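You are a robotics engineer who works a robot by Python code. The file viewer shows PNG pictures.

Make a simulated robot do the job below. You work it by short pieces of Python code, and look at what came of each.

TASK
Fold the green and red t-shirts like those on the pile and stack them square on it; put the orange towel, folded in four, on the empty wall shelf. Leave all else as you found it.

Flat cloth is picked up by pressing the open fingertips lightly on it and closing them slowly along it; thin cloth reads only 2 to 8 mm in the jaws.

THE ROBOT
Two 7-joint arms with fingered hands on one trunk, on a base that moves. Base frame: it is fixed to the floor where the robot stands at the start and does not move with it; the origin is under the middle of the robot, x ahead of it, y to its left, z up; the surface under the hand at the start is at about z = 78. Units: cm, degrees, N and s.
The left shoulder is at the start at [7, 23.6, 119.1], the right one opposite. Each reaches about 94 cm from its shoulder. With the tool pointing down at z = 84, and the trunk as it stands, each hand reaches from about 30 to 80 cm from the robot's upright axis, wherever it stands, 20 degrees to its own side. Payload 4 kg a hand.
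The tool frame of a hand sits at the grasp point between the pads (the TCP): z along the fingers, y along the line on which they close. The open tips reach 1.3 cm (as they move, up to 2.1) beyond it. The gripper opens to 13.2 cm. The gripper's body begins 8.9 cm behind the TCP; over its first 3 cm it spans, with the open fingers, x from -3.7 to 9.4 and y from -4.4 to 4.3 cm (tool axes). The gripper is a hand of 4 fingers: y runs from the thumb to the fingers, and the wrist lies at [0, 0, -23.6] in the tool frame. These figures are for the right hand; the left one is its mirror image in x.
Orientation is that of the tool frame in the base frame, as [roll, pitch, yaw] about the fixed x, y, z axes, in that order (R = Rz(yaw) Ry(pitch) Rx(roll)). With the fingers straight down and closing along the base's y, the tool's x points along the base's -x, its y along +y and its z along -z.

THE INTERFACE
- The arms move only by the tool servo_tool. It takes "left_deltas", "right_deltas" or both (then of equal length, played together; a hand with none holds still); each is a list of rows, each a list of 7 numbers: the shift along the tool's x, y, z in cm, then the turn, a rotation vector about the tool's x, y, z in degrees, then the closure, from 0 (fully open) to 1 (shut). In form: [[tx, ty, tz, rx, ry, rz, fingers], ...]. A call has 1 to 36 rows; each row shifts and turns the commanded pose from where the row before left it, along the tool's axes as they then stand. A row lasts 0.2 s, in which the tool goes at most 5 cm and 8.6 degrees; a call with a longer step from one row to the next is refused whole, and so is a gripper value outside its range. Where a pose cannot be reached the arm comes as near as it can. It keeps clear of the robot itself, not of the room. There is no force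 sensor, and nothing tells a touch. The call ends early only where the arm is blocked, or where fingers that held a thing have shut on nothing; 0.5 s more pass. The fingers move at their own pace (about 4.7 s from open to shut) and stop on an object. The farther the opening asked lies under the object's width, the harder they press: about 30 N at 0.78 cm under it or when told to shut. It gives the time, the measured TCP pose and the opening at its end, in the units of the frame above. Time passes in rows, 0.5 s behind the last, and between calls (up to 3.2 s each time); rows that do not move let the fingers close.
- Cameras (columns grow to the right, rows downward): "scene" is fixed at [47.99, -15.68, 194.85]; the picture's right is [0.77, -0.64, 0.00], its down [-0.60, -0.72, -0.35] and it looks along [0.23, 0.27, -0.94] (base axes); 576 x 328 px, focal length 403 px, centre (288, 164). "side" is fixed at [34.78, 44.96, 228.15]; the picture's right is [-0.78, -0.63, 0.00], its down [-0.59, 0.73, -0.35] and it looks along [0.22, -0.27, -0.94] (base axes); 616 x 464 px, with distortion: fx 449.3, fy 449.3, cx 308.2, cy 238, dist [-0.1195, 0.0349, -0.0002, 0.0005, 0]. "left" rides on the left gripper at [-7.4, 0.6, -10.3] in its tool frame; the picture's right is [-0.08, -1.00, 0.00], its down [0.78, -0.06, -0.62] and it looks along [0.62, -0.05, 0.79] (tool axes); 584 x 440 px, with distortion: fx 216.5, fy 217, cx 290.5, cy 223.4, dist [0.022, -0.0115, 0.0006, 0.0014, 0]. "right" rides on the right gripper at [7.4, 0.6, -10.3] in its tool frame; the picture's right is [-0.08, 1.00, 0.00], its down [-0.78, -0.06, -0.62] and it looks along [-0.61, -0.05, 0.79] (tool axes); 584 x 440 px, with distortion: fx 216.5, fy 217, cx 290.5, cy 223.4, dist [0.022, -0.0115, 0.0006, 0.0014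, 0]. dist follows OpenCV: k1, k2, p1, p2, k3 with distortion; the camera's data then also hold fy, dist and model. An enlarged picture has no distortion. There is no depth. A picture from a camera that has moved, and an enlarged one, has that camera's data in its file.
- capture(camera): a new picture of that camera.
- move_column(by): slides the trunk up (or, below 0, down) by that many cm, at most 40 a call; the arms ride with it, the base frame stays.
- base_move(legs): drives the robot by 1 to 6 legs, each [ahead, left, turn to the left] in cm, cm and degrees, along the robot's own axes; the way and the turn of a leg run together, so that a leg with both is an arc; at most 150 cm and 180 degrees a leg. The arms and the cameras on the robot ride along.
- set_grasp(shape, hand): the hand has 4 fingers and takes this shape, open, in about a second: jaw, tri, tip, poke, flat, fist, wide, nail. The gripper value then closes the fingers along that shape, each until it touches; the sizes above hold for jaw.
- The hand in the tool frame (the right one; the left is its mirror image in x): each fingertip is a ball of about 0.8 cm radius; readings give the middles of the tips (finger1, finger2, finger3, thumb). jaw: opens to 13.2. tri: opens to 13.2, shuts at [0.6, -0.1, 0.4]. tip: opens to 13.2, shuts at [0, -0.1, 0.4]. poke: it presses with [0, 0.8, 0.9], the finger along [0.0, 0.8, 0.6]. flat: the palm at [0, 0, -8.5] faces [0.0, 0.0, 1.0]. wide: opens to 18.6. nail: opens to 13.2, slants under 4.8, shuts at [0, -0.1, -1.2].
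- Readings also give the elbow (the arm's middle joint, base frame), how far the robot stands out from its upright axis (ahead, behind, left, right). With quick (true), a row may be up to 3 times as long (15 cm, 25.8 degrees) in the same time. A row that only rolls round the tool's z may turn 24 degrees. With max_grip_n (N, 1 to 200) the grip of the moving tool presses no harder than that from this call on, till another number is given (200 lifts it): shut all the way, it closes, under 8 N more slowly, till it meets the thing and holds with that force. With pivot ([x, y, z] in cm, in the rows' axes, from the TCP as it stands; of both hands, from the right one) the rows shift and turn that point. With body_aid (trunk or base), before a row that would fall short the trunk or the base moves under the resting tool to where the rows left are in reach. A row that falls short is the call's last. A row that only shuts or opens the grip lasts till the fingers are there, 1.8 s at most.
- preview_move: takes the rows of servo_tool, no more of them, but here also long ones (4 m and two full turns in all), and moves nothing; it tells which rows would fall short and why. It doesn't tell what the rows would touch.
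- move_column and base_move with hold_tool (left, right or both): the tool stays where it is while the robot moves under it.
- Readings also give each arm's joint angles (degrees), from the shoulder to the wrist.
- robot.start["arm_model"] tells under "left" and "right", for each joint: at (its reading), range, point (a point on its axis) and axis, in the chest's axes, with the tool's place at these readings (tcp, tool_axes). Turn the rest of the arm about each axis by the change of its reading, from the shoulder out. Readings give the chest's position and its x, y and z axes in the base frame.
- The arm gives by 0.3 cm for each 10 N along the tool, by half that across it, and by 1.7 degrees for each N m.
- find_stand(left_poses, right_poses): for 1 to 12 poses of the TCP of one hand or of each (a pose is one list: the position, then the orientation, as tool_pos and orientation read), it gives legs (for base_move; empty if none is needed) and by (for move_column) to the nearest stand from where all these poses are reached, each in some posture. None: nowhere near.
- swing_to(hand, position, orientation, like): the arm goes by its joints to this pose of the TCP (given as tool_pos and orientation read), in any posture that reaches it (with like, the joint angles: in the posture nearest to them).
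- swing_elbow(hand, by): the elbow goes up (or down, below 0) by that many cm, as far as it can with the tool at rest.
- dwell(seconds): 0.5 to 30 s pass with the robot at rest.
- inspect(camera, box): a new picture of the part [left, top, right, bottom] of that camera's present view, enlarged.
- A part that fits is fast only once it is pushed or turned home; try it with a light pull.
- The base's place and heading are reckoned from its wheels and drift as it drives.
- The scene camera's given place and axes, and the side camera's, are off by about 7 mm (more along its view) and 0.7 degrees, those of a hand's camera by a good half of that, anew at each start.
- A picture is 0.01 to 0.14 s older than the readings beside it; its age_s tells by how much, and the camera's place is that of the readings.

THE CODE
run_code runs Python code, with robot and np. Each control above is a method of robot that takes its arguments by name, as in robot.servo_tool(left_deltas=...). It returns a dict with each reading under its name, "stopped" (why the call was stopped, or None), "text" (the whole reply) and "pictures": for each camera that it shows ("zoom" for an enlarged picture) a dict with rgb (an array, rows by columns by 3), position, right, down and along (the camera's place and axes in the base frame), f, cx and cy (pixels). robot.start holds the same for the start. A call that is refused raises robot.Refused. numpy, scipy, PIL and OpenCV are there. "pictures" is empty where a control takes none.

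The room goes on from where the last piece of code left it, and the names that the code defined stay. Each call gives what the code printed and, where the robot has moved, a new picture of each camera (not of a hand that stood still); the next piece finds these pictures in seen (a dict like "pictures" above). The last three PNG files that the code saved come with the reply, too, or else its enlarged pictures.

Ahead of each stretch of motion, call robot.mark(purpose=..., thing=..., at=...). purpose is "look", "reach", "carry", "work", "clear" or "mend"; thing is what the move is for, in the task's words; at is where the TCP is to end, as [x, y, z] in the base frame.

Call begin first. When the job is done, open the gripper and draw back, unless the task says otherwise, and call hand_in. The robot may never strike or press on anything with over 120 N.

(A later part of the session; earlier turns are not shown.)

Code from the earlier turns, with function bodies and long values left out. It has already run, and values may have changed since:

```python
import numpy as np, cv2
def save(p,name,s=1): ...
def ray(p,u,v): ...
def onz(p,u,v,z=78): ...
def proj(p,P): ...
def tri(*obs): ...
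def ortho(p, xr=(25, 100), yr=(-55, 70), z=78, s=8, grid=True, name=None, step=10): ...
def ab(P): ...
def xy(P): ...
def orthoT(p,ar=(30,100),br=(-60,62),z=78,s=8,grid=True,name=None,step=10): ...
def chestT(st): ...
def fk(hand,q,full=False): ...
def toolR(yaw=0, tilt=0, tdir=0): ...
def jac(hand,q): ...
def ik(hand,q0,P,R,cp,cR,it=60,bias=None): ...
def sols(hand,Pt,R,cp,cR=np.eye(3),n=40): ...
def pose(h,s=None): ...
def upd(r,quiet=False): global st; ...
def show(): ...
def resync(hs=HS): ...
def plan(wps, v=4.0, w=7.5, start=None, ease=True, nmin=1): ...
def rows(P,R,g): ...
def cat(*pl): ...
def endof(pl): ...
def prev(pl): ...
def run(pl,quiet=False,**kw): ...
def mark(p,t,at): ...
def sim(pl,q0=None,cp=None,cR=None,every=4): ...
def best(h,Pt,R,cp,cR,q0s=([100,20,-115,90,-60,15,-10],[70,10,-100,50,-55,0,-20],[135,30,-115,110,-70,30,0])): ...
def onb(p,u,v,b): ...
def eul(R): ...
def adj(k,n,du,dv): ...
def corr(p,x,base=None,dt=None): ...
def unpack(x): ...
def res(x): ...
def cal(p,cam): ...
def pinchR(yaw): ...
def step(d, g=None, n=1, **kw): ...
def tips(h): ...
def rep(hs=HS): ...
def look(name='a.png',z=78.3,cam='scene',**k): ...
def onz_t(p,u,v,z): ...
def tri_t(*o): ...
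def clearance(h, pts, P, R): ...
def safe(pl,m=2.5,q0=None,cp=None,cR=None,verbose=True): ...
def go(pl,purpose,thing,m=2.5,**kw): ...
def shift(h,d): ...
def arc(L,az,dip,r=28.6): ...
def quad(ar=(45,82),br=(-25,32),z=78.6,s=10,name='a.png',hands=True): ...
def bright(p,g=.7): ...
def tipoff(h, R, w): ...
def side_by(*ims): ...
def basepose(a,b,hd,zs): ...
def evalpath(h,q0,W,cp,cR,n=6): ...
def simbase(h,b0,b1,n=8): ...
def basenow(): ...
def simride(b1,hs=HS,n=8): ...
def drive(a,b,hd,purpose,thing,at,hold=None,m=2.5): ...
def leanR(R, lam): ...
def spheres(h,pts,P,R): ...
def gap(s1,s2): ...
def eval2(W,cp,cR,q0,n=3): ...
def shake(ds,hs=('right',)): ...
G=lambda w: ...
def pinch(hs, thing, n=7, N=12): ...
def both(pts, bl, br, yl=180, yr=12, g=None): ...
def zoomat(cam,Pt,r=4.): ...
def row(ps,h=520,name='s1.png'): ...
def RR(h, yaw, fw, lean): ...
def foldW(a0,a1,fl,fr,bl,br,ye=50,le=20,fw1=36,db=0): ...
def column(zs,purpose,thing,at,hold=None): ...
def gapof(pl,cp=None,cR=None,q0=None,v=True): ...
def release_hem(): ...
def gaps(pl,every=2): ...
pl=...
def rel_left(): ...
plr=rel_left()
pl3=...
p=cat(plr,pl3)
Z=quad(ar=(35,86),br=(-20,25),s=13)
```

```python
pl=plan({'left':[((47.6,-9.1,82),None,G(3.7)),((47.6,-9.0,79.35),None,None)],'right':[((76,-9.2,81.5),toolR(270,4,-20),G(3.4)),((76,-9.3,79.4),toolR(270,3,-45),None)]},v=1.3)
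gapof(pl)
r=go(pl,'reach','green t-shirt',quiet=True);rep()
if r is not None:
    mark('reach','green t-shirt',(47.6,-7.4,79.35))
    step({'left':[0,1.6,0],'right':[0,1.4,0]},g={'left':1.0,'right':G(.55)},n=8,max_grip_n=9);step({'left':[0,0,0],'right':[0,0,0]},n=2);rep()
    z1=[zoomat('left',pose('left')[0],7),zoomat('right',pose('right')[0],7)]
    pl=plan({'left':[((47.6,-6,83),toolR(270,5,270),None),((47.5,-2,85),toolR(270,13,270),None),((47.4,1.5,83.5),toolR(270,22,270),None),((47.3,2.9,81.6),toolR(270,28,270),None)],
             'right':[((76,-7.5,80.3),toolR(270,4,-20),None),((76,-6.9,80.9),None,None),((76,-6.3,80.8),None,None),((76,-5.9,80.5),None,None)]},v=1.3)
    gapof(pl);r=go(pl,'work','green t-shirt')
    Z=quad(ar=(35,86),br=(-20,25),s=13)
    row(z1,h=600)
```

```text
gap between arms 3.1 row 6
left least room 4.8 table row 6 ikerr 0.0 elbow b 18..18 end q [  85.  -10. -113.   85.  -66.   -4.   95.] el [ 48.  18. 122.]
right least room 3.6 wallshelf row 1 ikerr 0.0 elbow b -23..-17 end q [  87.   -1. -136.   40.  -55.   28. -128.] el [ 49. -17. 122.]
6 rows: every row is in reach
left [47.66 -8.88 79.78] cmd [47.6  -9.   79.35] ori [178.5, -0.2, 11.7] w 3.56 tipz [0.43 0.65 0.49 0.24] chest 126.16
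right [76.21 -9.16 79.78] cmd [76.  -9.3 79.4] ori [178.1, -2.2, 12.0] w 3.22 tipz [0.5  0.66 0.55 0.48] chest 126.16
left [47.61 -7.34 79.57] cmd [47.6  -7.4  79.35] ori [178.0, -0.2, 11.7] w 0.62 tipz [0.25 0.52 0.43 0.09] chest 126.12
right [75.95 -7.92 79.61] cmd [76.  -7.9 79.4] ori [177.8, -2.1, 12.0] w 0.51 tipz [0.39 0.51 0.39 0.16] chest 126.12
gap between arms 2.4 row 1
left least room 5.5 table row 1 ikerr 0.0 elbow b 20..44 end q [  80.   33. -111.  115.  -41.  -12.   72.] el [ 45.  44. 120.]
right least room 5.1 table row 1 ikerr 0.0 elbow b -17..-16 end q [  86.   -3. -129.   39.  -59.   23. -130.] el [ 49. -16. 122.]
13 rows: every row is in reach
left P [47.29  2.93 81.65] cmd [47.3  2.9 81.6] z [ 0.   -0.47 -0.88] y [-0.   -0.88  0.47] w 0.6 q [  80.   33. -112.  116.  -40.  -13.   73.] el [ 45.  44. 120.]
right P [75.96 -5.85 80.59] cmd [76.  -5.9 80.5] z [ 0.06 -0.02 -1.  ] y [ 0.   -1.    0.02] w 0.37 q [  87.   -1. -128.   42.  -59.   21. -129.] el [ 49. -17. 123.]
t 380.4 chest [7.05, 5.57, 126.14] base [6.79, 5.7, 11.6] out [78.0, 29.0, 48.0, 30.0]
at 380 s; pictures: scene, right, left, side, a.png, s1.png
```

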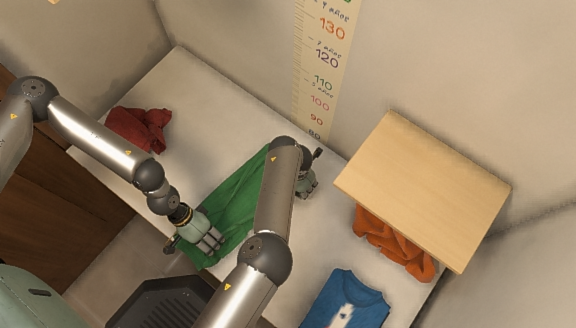

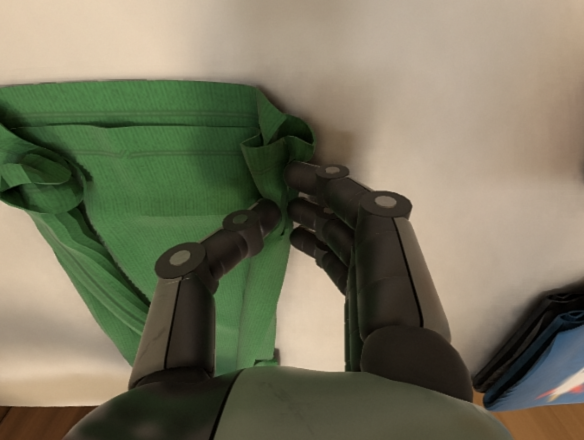

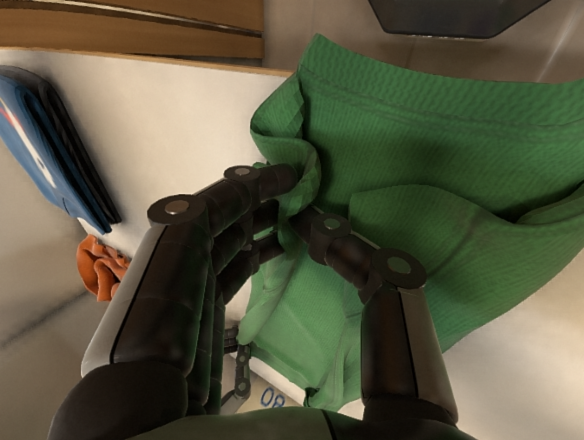

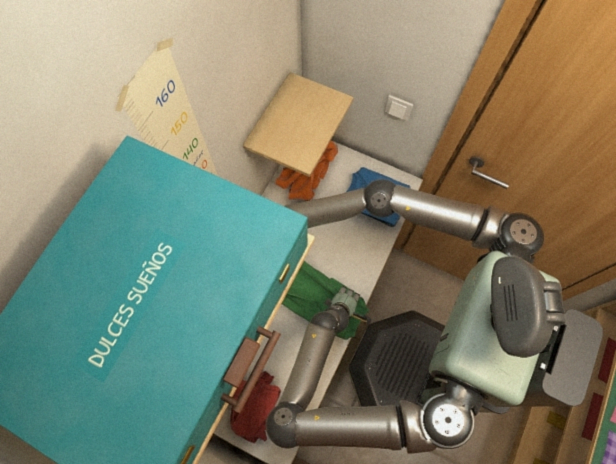

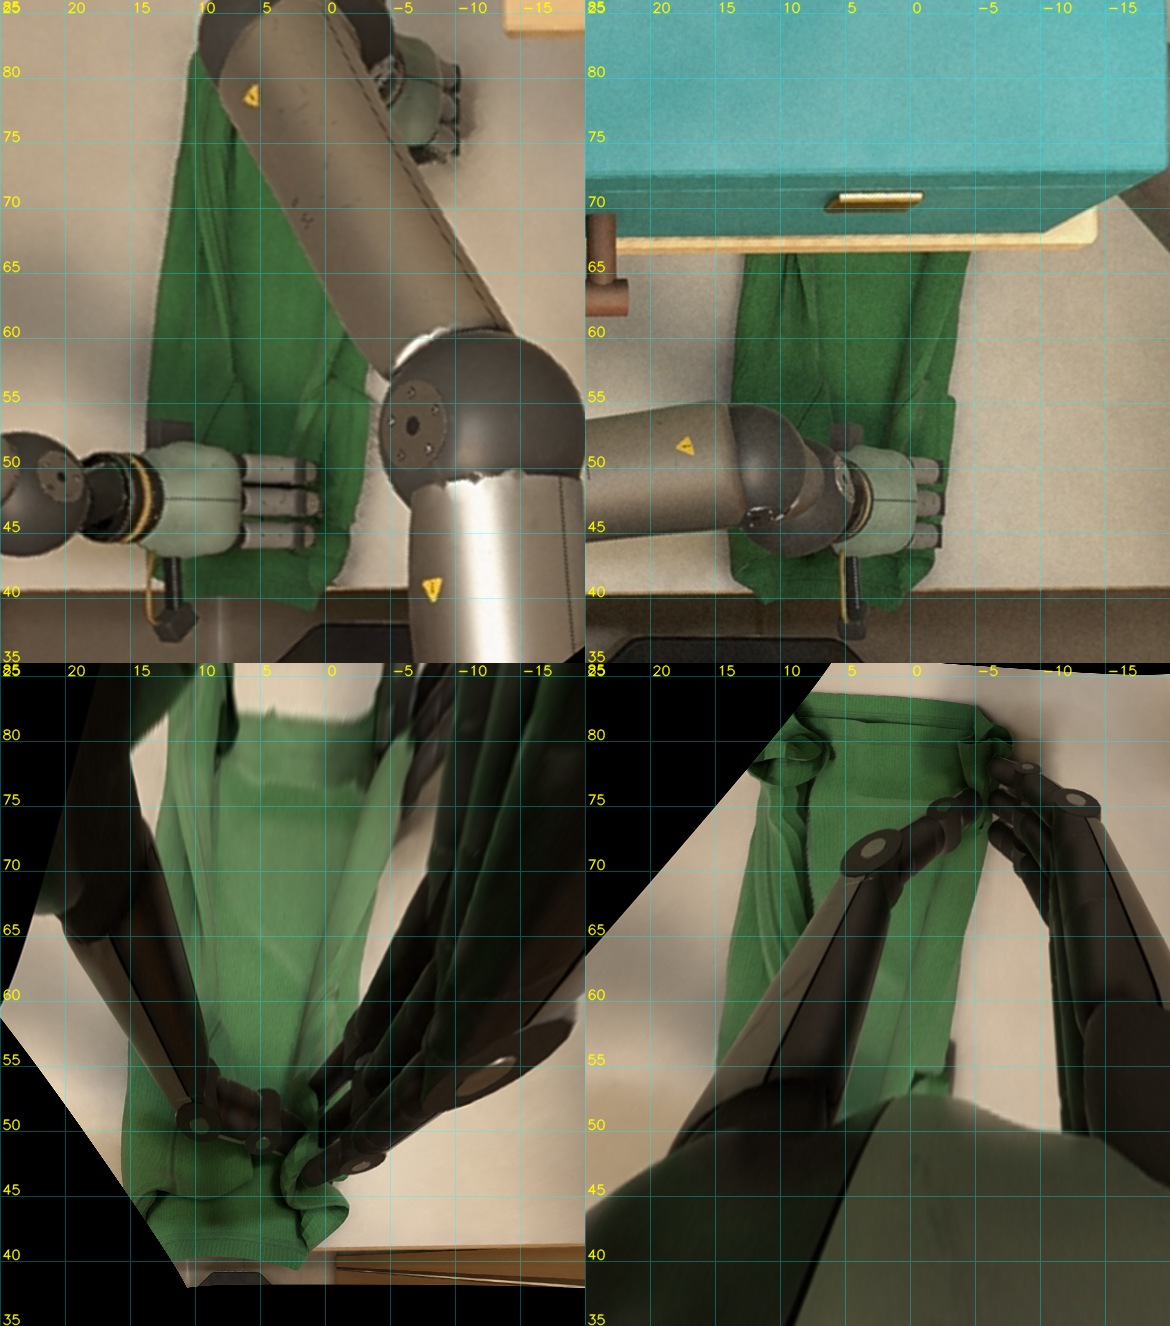

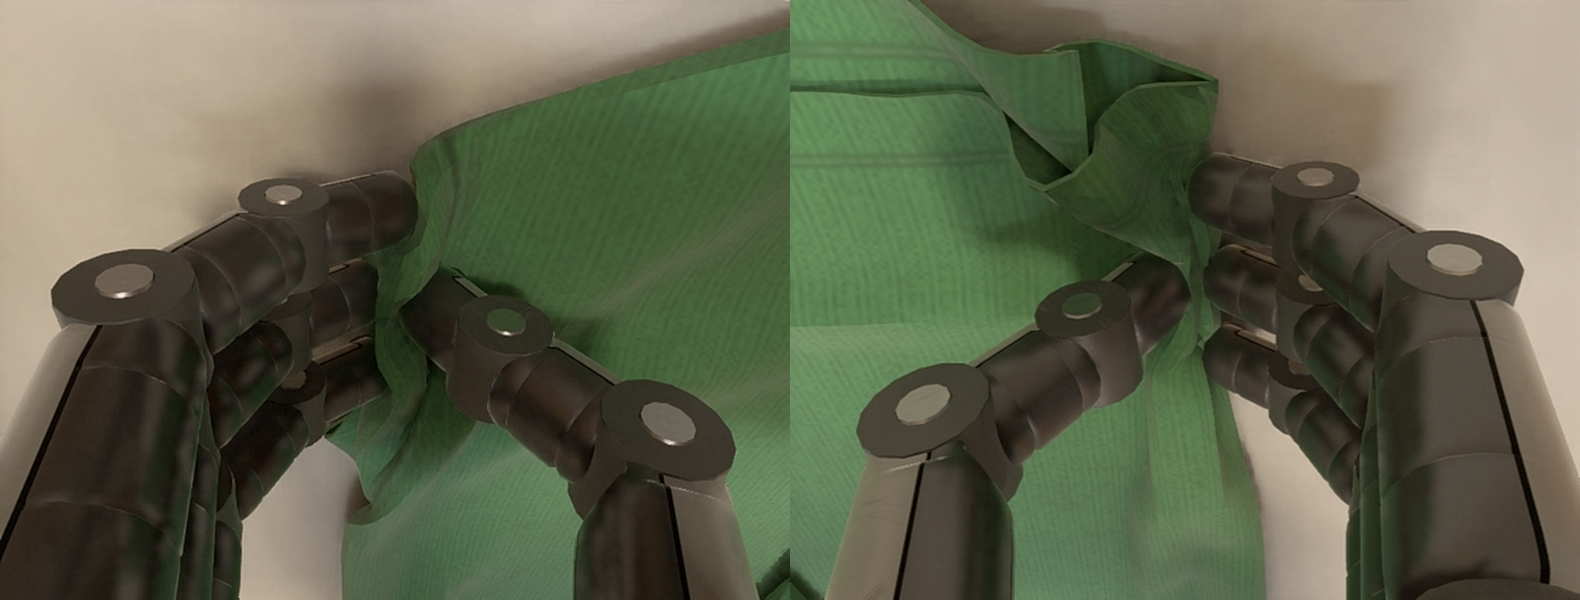

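```python
pl=plan({'left':[((47.3,1.6,80.9),toolR(270,24,270),None),((47.3,0.3,80.7),toolR(270,20,270),None)],'right':[((76,-6.4,80.2),None,None),((76,-6.9,80.0),None,None)]},v=.9)
pl2=plan({'left':[((47.3,0.6,81.0),None,G(2.4))],'right':[((76,-6.9,80.2),None,G(2.4))]},nmin=5,ease=False,start=endof(pl))
pl3=plan({'left':[((47.3,2,84),None,G(2.8)),((45,11,88),toolR(240,10,270),G(3.2))],'right':[((76,-6.9,83.5),toolR(270,8),G(2.8)),((66,-8,88),toolR(240,12),G(3.2))]},v=3,w=8,start=endof(pl2))
p=cat(pl,pl2,pl3);gapof(p);r=go(p,'work','green t-shirt')
Z=quad(ar=(35,86),br=(-20,25),s=13)
```

```text
gap between arms 15.7 row 5
left least room 5.7 table row 4 ikerr 0.0 elbow b 37..43 end q [  97.   31. -114.  128.  -60.   -8.   62.] el [ 46.  43. 129.]
right least room 4.5 wallshelf row 13 ikerr 0.0 elbow b -32..-16 end q [  95.   25. -111.   94.  -67.   -8.  -82.] el [ 47. -32. 128.]
17 rows: every row is in reach
left P [45.05 10.96 88.07] cmd [45. 11. 88.] z [ 0.   -0.18 -0.98] y [-0.5  -0.85  0.15] w 3.22 q [  97.   31. -114.  128.  -60.   -8.   63.] el [ 46.  43. 129.]
right P [65.94 -8.02 88.11] cmd [66. -8. 88.] z [ 0.21  0.   -0.98] y [-0.49 -0.87 -0.1 ] w 3.06 q [  96.   25. -111.   95.  -66.   -8.  -81.] el [ 47. -32. 128.]
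t 386.0 chest [7.01, 5.54, 126.2] base [6.79, 5.7, 11.6] out [64.0, 29.0, 46.0, 43.0]
at 386 s; pictures: scene, right, left, side, a.png
```

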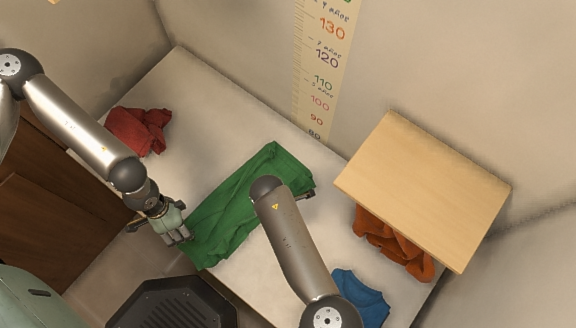

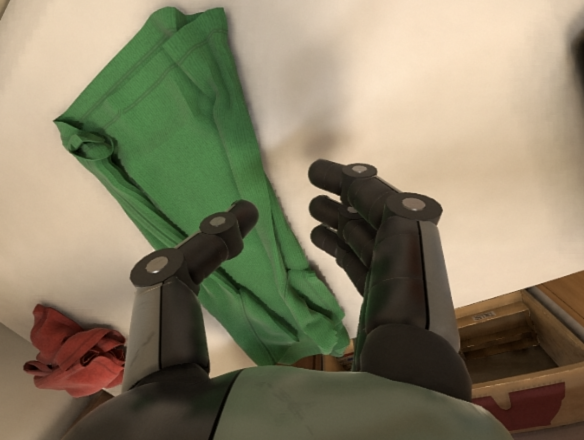

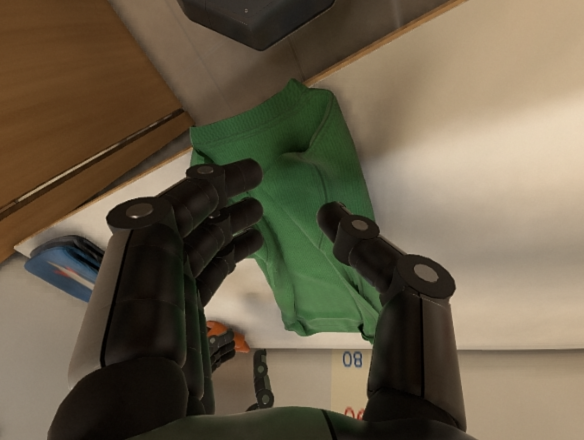

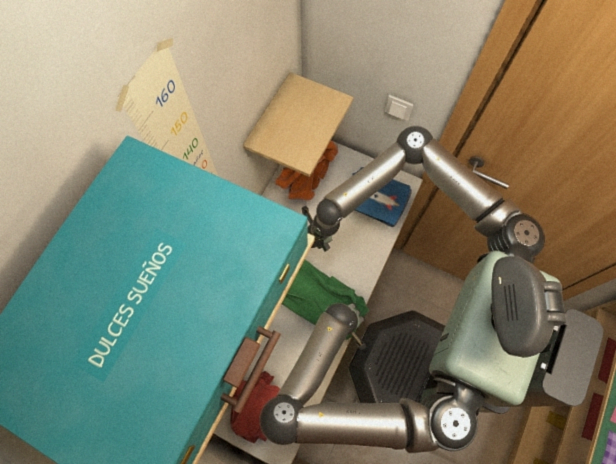

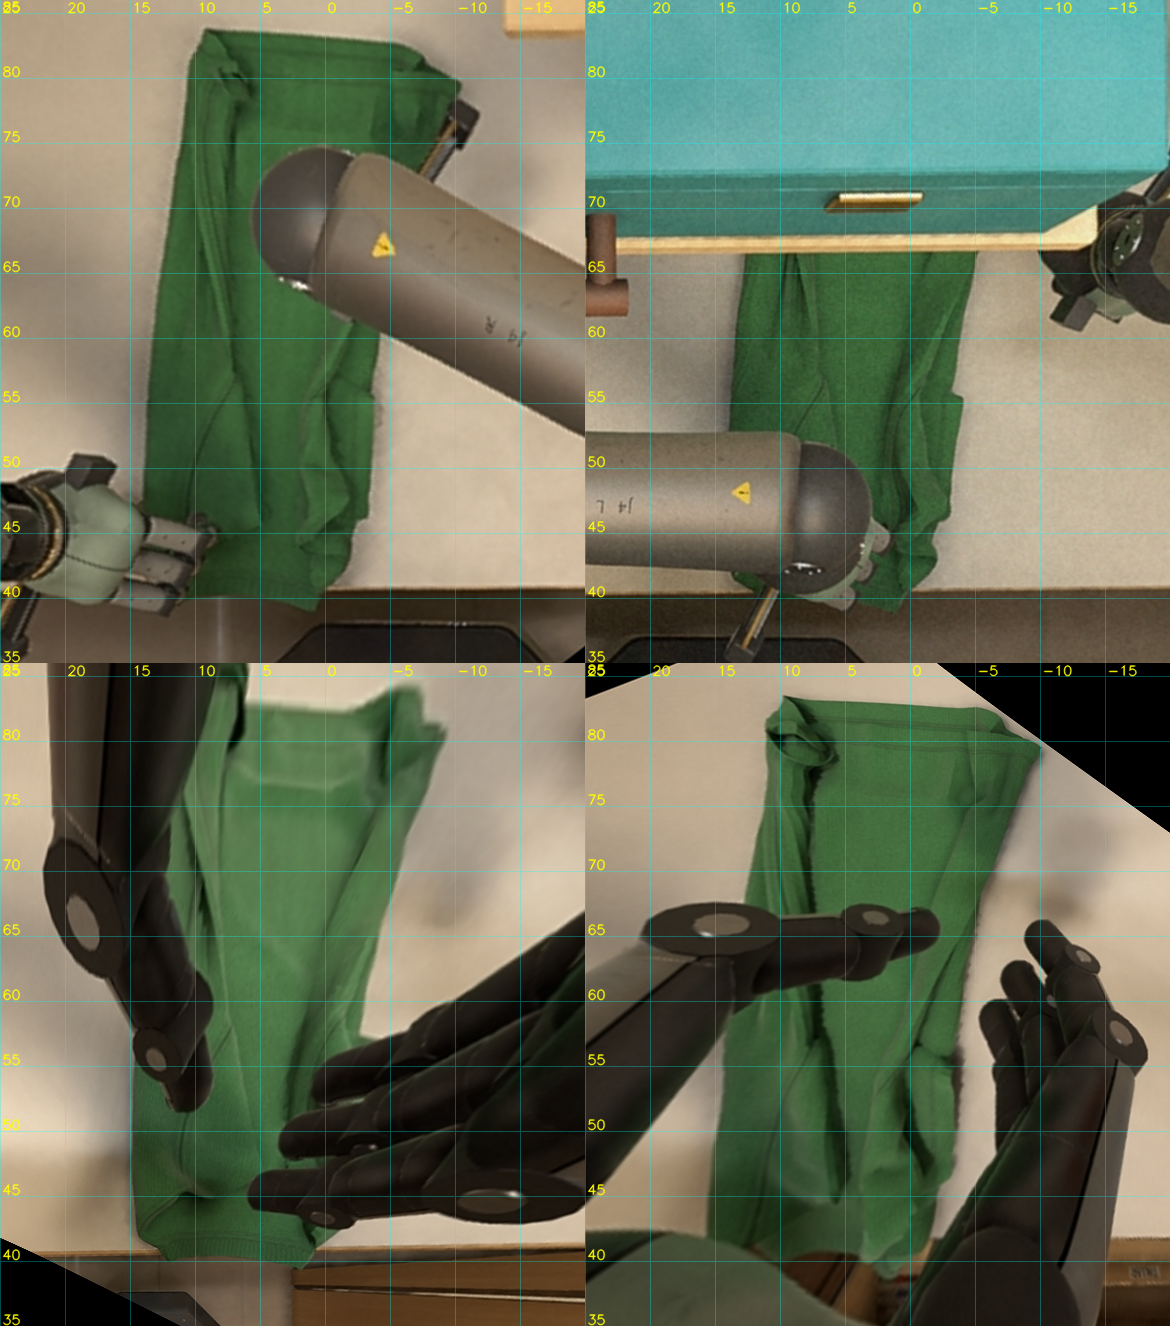

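```python
def RL(fw,lam,yaw=180): return toolR(yaw,np.hypot(fw,lam),np.degrees(np.arctan2(-lam,fw)))   # lam>0: fingers point to -b
def placeW(t0,t1,lr=12,ll=20,z0=104):
    return {h:[((45,b,z0),RL(t0,l)),((53,b,95),RL((t0+t1)/2,l)),((63,b,83.5),RL(t1,l))] for h,b,l in (('left',-32,ll),('right',-44,lr))}
res=[]
q0={'left':np.array([95,10,-115,80,-60,0,-20]),'right':np.array([95,10,-125,70,-50,0,-30])}
for a in (-8,-3,2):
  for b in (0,6,12):
    for hd in (-20,-32,-45):
      for zs in (130,145):
        for t0,t1 in ((-10,20),(5,25)):
          cp,cR=basepose(a,b,hd,zs);o=eval2(placeW(t0,t1),cp,cR,q0,n=2)
          if o[1]<.3: res.append((min(o[0][0],o[2]+1),a,b,hd,zs,t0,t1,o[0],round(o[2],1)))
res.sort(key=lambda x:-x[0])
for x in res[:12]: print(x)
```

```text
(np.float64(1.6243376900187583), -3, 0, -20, 130, -10, 20, (np.float64(1.6243376900187583), 'switch'), np.float64(3.6))
(np.float64(1.6243376900187583), 2, 0, -20, 130, -10, 20, (np.float64(1.6243376900187583), 'switch'), np.float64(4.3))
(np.float64(1.6243376900187583), 2, 0, -32, 130, -10, 20, (np.float64(1.6243376900187583), 'switch'), np.float64(3.6))
(np.float64(1.6243376900187583), 2, 6, -20, 130, -10, 20, (np.float64(1.6243376900187583), 'switch'), np.float64(4.1))
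(np.float64(1.6243376900187583), 2, 6, -32, 130, -10, 20, (np.float64(1.6243376900187583), 'switch'), np.float64(3.1))
(np.float64(1.5850936898698178), -8, 0, -20, 130, 5, 25, (np.float64(1.5850936898698178), 'switch'), np.float64(4.1))
(np.float64(1.5850936898698178), -3, 0, -20, 130, 5, 25, (np.float64(1.5850936898698178), 'switch'), np.float64(4.3))
(np.float64(1.5850936898698178), -3, 0, -32, 130, 5, 25, (np.float64(1.5850936898698178), 'switch'), np.float64(4.1))
(np.float64(1.5850936898698178), 2, 0, -32, 130, 5, 25, (np.float64(1.5850936898698178), 'switch'), np.float64(4.3))
(np.float64(1.5850936898698178), 2, 6, -20, 130, 5, 25, (np.float64(1.5850936898698178), 'switch'), np.float64(4.3))
(np.float64(1.5850936898698178), 2, 6, -32, 130, 5, 25, (np.float64(1.5850936898698178), 'switch'), np.float64(4.3))
(np.float64(1.5850936898698178), 2, 12, -32, 130, 5, 25, (np.float64(1.5850936898698178), 'switch'), np.float64(4.2))
at 386 s; pictures: none, as the robot has not moved
```

```python
def Rs(h,yaw,fw,lean):
    s=1 if h=='right' else -1
    return toolR(yaw,np.hypot(fw,lean),np.degrees(np.arctan2(s*lean,fw))+yaw-180)
pl=plan({'left':[((43.5,13.5,87),toolR(205,6,280),G(3.6)),((42.3,13.2,84.5),Rs('left',175,2,5),None)],'right':[((52,-4,88),toolR(205,8,40),G(3.6)),((42.6,0.2,84.5),Rs('right',175,2,5),None)]},v=4,w=8)
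gapof(pl);r=go(pl,'reach','green t-shirt')
Z=quad(ar=(35,62),br=(-12,24),s=20)
row([Z['left'],Z['right']],h=700)
```

```text
gap between arms 6.0 row 10
left least room 10.0 table row 10 ikerr 0.0 elbow b 41..43 end q [  97.   27. -122.  130.  -58.  -15.    2.] el [ 47.  41. 129.]
right least room 9.6 wallshelf row 1 ikerr 0.0 elbow b -34..-29 end q [  83.   21. -104.  124.  -75.  -18.   16.] el [ 48. -29. 121.]
10 rows: every row is in reach
left P [42.33 13.18 84.54] cmd [42.3 13.2 84.5] z [ 0.03 -0.09 -1.  ] y [-1.    0.08 -0.04] w 3.59 q [  97.   26. -122.  130.  -59.  -15.    3.] el [ 47.  41. 129.]
right P [42.57  0.23 84.62] cmd [42.6  0.2 84.5] z [ 0.05  0.09 -1.  ] y [-1.    0.09 -0.04] w 3.4 q [  88.   19. -110.  125.  -70.  -17.   18.] el [ 48. -28. 124.]
t 388.5 chest [6.94, 5.51, 126.14] base [6.79, 5.7, 11.6] out [48.0, 29.0, 44.0, 40.0]
at 388 s; pictures: scene, right, left, side, a.png, s1.png
```

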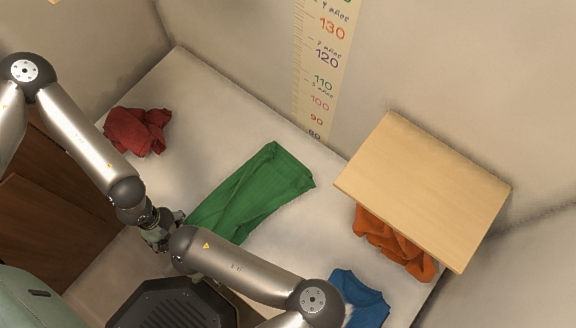

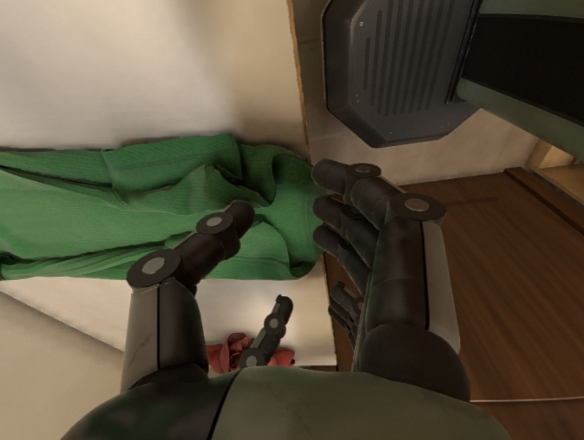

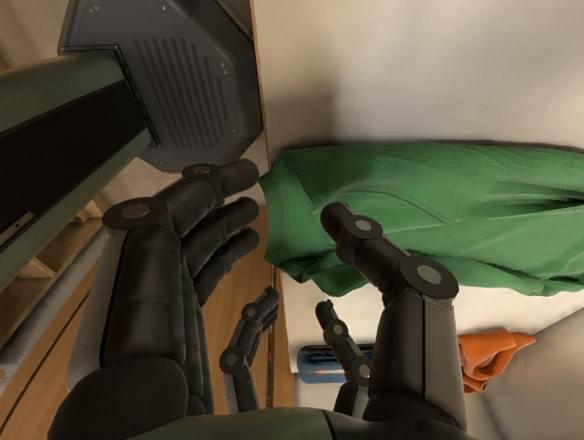

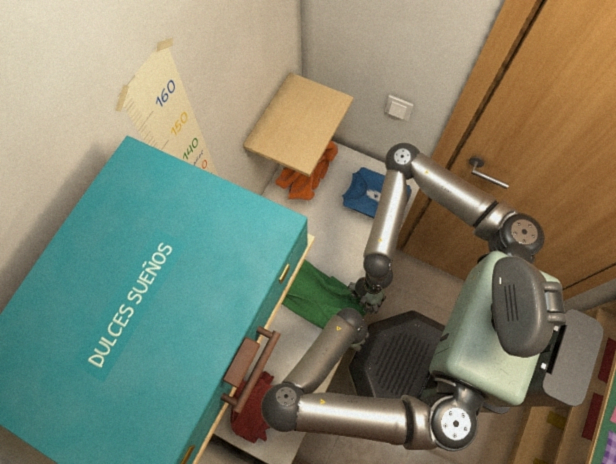

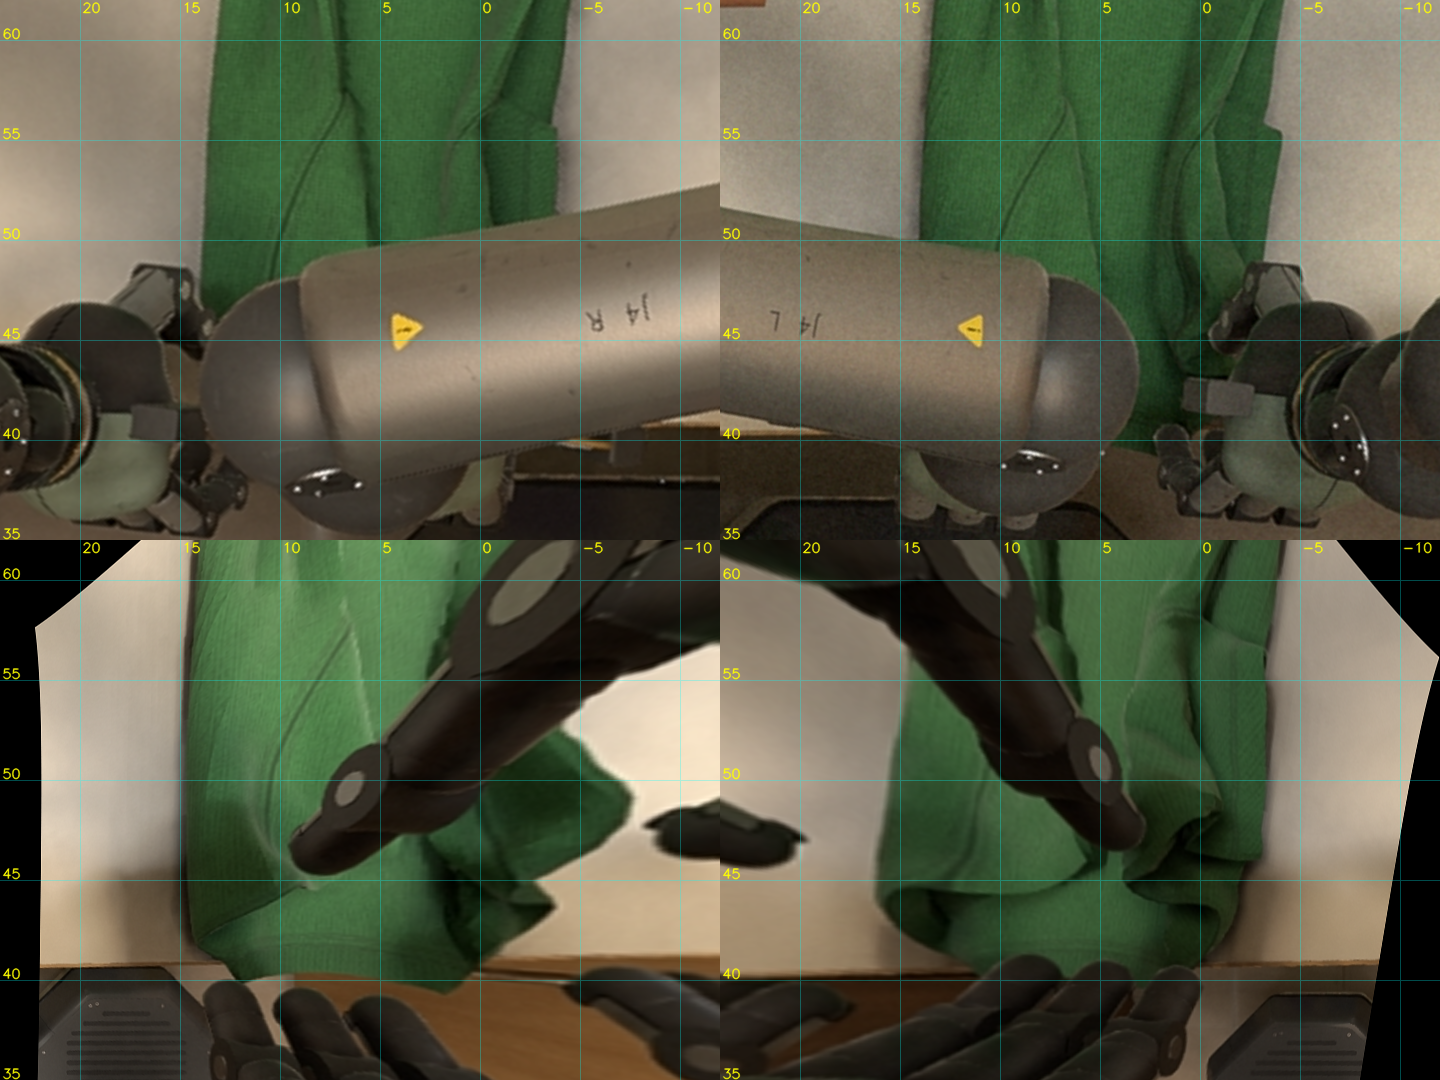

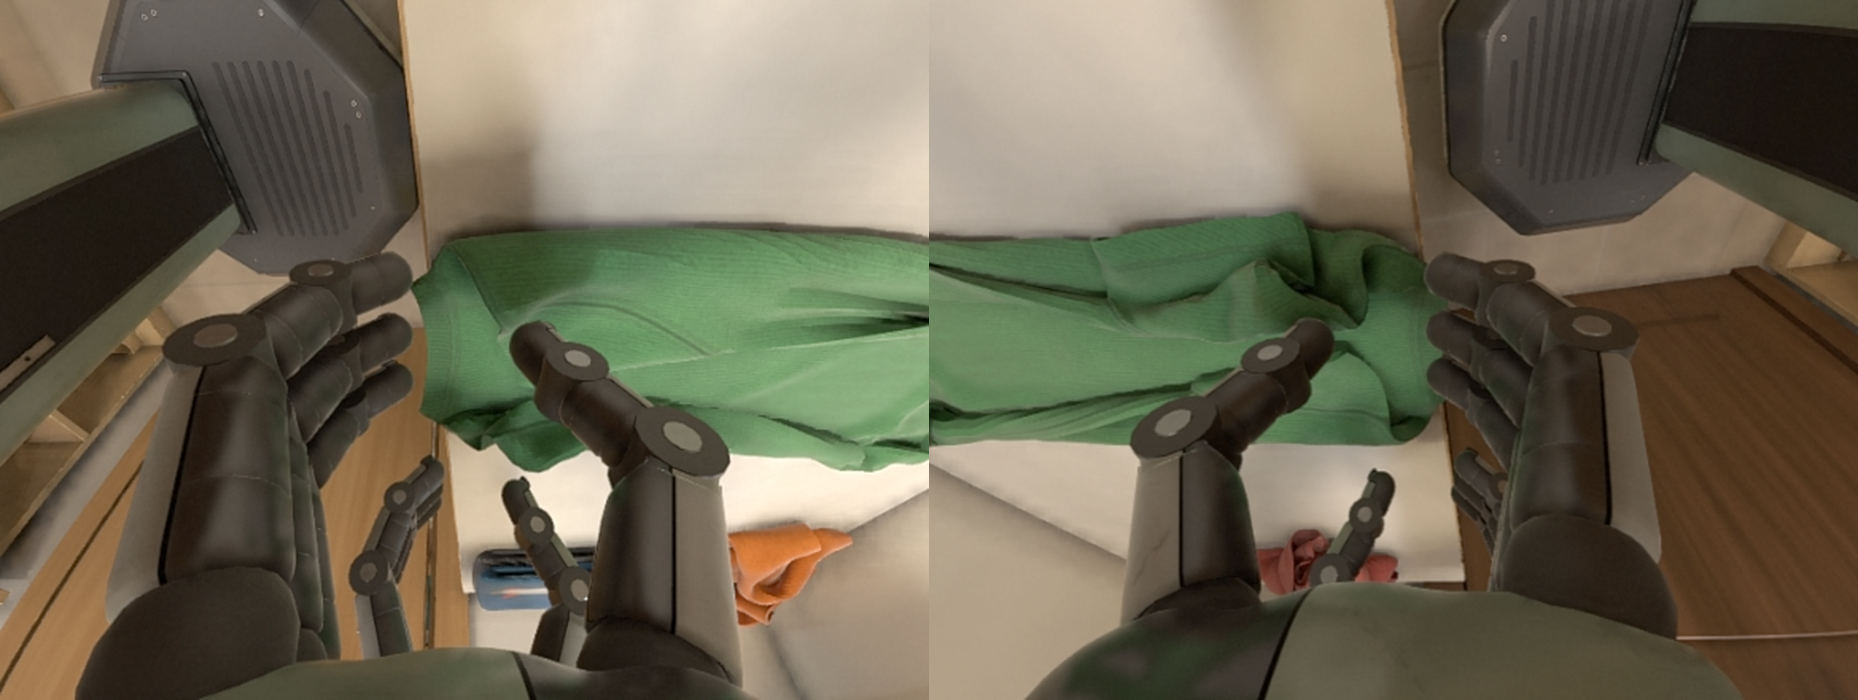

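```python
pl=plan({'left':[((51.5,11.6,84.5),None,None),((52,11.3,79.8),None,None)],'right':[((51,0,85),None,None),((51.3,-0.2,79.95),None,None)]},v=2.5)
pl2=plan({'left':[((45.7,11.95,79.8),None,None)],'right':[((45.0,0.45,79.95),None,None)]},v=1.2,start=endof(pl))
p=cat(pl,pl2);gapof(p);r=go(p,'work','green t-shirt',quiet=True);rep()
pl=plan({'left':[((46.5,12,85),None,None),((62,10.5,87),Rs('left',175,12,5),None),((74.5,9.8,84),Rs('left',175,4,4),None)],'right':[((46,0.4,85),None,None),((62,-2.5,87),Rs('right',175,12,5),None),((73.5,-4.5,84),Rs('right',175,4,4),None)]},v=4)
gapof(pl);r=go(pl,'reach','green t-shirt')
Z=quad(ar=(32,86),br=(-16,22),s=13)
row([Z['left'],Z['right']],h=700)
```

```text
gap between arms 4.5 row 6
left least room 5.3 table row 7 ikerr 0.0 elbow b 38..41 end q [  92.   24. -124.  119.  -54.  -15.   -6.] el [ 48.  39. 126.]
right least room 5.4 table row 7 ikerr 0.0 elbow b -29..-28 end q [  84.   19. -113.  115.  -65.  -19.    8.] el [ 48. -28. 121.]
14 rows: every row is in reach
left [45.82 11.9  80.04] cmd [45.7  11.95 79.8 ] ori [-178.0, -5.0, -83.2] w 3.59 tipz [0.55 0.47 0.52 0.24] chest 125.99
right [45.03  0.46 80.27] cmd [45.    0.45 79.95] ori [-177.9, 5.2, -82.9] w 3.5 tipz [0.53 0.49 0.6  0.47] chest 125.99
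gap between arms 4.6 row 1
left least room 7.7 table row 1 ikerr 0.0 elbow b 26..40 end q [  93.    3. -125.   53.  -56.   22.  -37.] el [ 50.  26. 126.]
right least room 4.9 wallshelf row 10 ikerr 0.0 elbow b -30..-22 end q [  89.    9. -114.   57.  -63.   11.  -33.] el [ 49. -22. 124.]
10 rows: every row is in reach
left P [74.51  9.84 84.15] cmd [74.5  9.8 84. ] z [ 0.07 -0.08 -0.99] y [-0.99  0.08 -0.07] w 3.61 q [  93.    4. -124.   56.  -56.   20.  -36.] el [ 50.  27. 126.]
right P [73.49 -4.5  84.2 ] cmd [73.5 -4.5 84. ] z [ 0.08  0.06 -1.  ] y [-0.99  0.09 -0.07] w 3.47 q [  90.   10. -113.   59.  -64.   10.  -33.] el [ 49. -23. 125.]
t 395.2 chest [7.1, 5.52, 126.03] base [6.79, 5.7, 11.6] out [73.0, 29.0, 32.0, 35.0]
at 395 s; pictures: scene, right, left, side, a.png, s1.png
```

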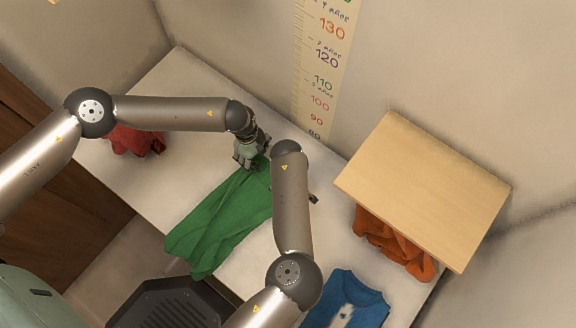

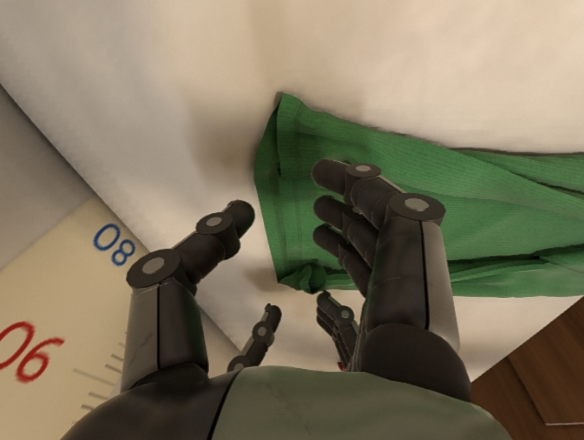

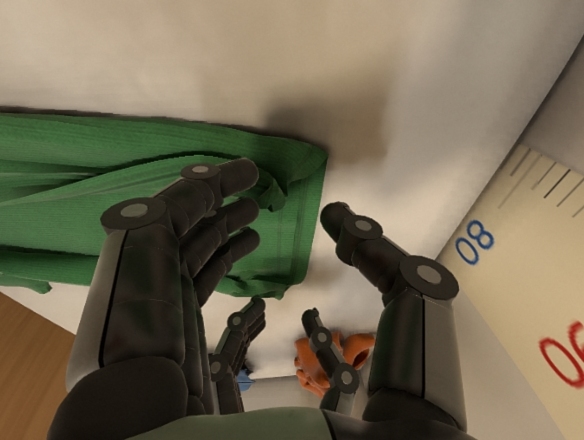

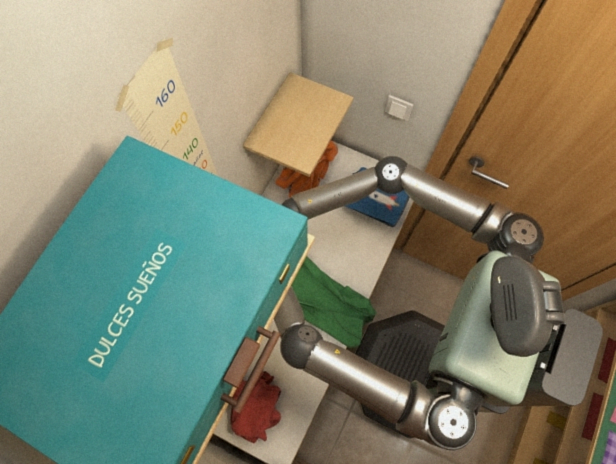

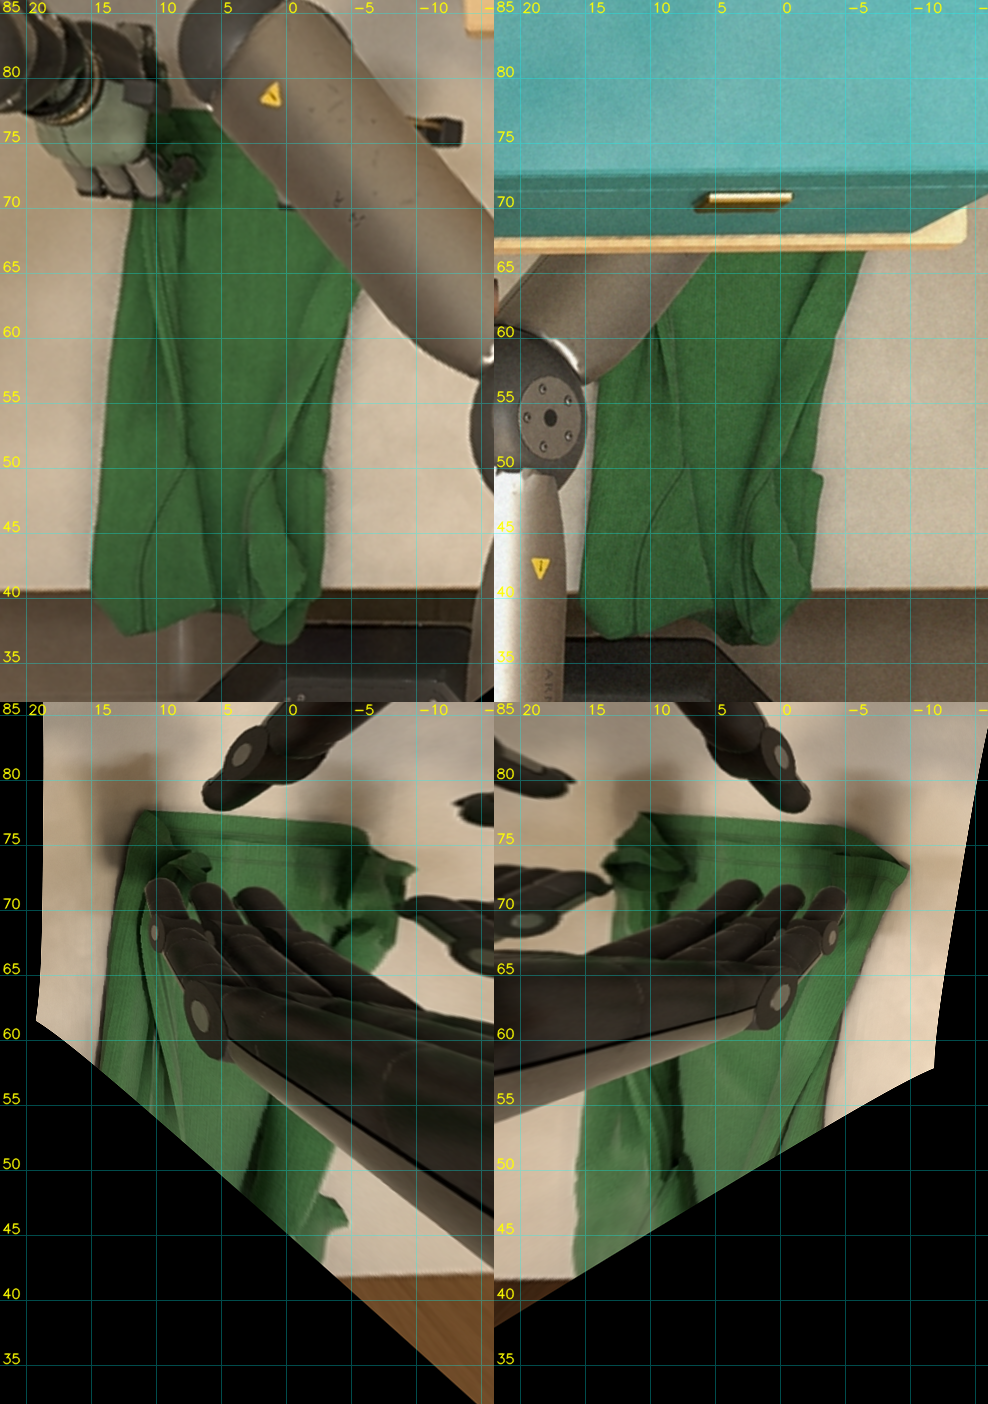

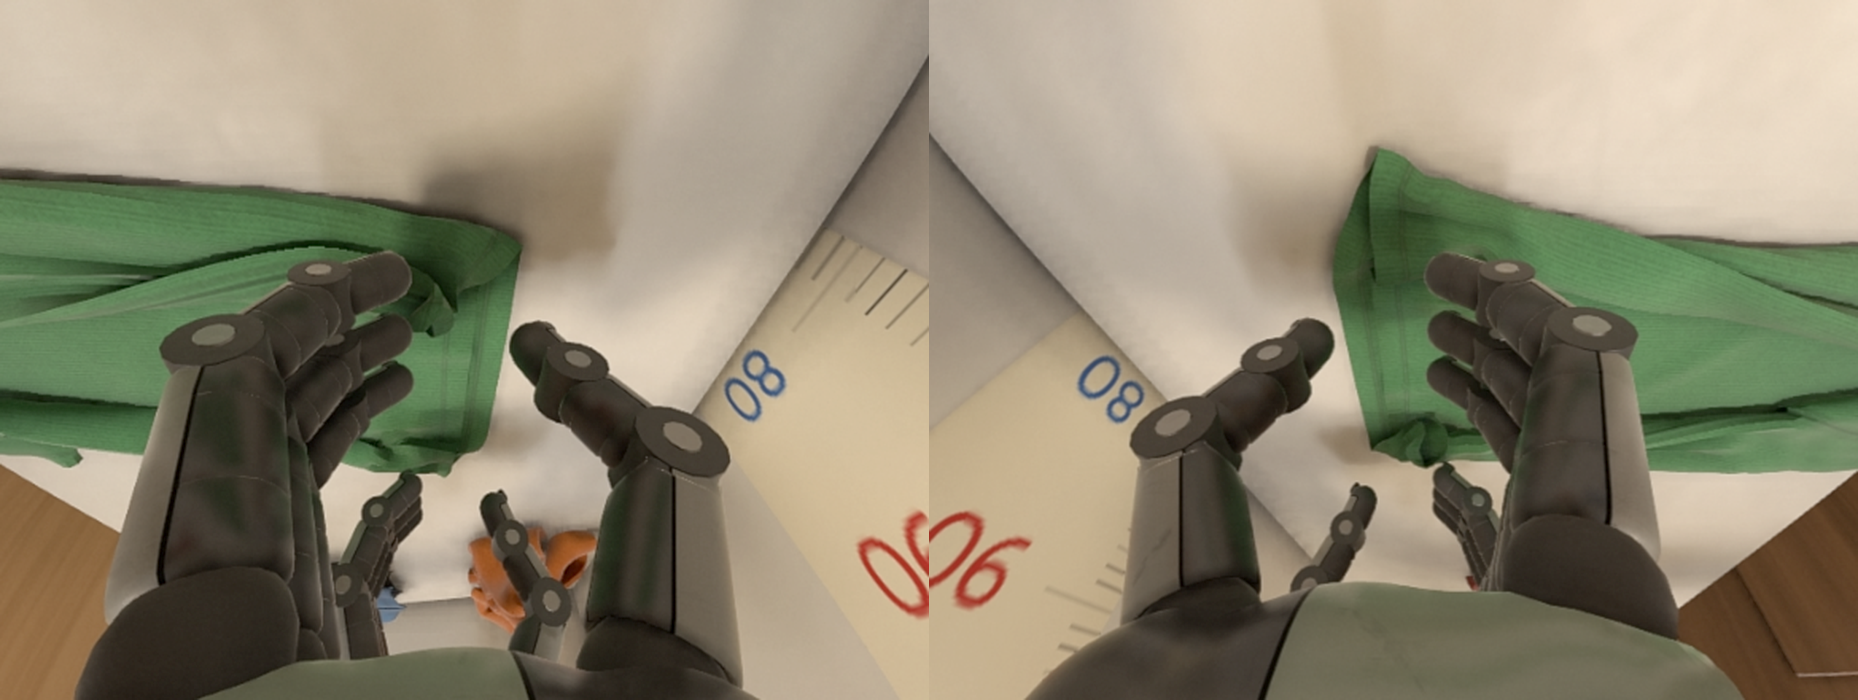

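```python
pl=plan({'left':[((76,9.3,81.8),Rs('left',175,-1,2),None),((76.2,9.3,79.45),Rs('left',175,-3,1),None)],'right':[((73.7,-6.8,81.8),Rs('right',167,-1,1),None),((73.7,-7,79.42),Rs('right',167,-3,0),None)]},v=1.4)
gapof(pl);r=go(pl,'reach','green t-shirt',quiet=True);rep()
if r is not None:
    pinch({'left':[-1.4,.12,0],'right':[-1.4,.3,0]},'green t-shirt',n=8,N=9)
    z1=[zoomat('left',pose('left')[0],7),zoomat('right',pose('right')[0],7)]
    pl=plan({'left':[((76,9.3,80.6),Rs('left',175,8,3),None),((78.8,9.1,81.2),Rs('left',175,18,4),None)],'right':[((73.8,-6,80.6),Rs('right',170,8,3),None),((76.8,-4.9,81.2),Rs('right',175,18,4),None)]},v=1.5)
    pl2=plan({'left':[((73,9.9,88),Rs('left',175,15,5),None),((66,10.8,94),Rs('left',175,12,5),None)],'right':[((71.2,-3.6,88),Rs('right',175,15,5),None),((64.4,-2.5,94),Rs('right',175,12,5),None)]},v=2.5,start=endof(pl))
    p=cat(pl,pl2);gapof(p);r=go(p,'work','green t-shirt')
    Z=quad(ar=(32,86),br=(-16,22),s=13,hands=False);row(z1,h=560)
```

```text
gap between arms 1.8 row 5
left least room 4.9 table row 5 ikerr 1.5 elbow b 17..25 end q [  86.  -11. -147.   32.  -46.   45.  -31.] el [ 47.  17. 118.]
right least room 4.2 wallshelf row 2 ikerr 0.0 elbow b -22..-15 end q [  82.   -4. -123.   29.  -68.   26.  -38.] el [ 49. -15. 120.]
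5 rows: every row is in reach
left [76.33  9.28 79.7 ] cmd [76.2   9.3  79.45] ori [177.0, -1.1, -83.0] w 3.61 tipz [0.55 0.41 0.52 0.24] chest 126.12
right [73.9  -6.96 79.72] cmd [73.7  -7.   79.42] ori [177.1, -0.1, -91.2] w 3.52 tipz [0.64 0.49 0.51 0.31] chest 126.12
left [74.93  9.44 79.73] cmd [74.8   9.42 79.45] ori [177.1, -1.1, -83.0] w 0.0 tipz [0.35 0.68 0.31 0.45] chest 126.17
right [72.34 -6.63 79.77] cmd [72.3  -6.7  79.42] ori [177.1, -0.1, -91.2] w 0.0 tipz [0.31 0.59 0.27 0.48] chest 126.17
gap between arms 6.4 row 14
left least room 5.4 table row 1 ikerr 0.6 elbow b 14..27 end q [  26.   -8.  -16.  102.    5. -115. -172.] el [32. 22. 97.]
right least room 4.4 wallshelf row 2 ikerr 0.0 elbow b -30..-20 end q [  99.   22. -105.   98.  -71.   -5.  -10.] el [ 48. -30. 130.]
14 rows: left hand would fall short: row 12 (row 12: the arm would meet the robot's body; short by 2.3 cm and 1.0 degrees; another posture of the arm reaches the last pose; with body_aid the robot looks for a place from which the rows are in reach)
NOT RUN
at 402 s; pictures: scene, right, left, side, a.png, s1.png
```

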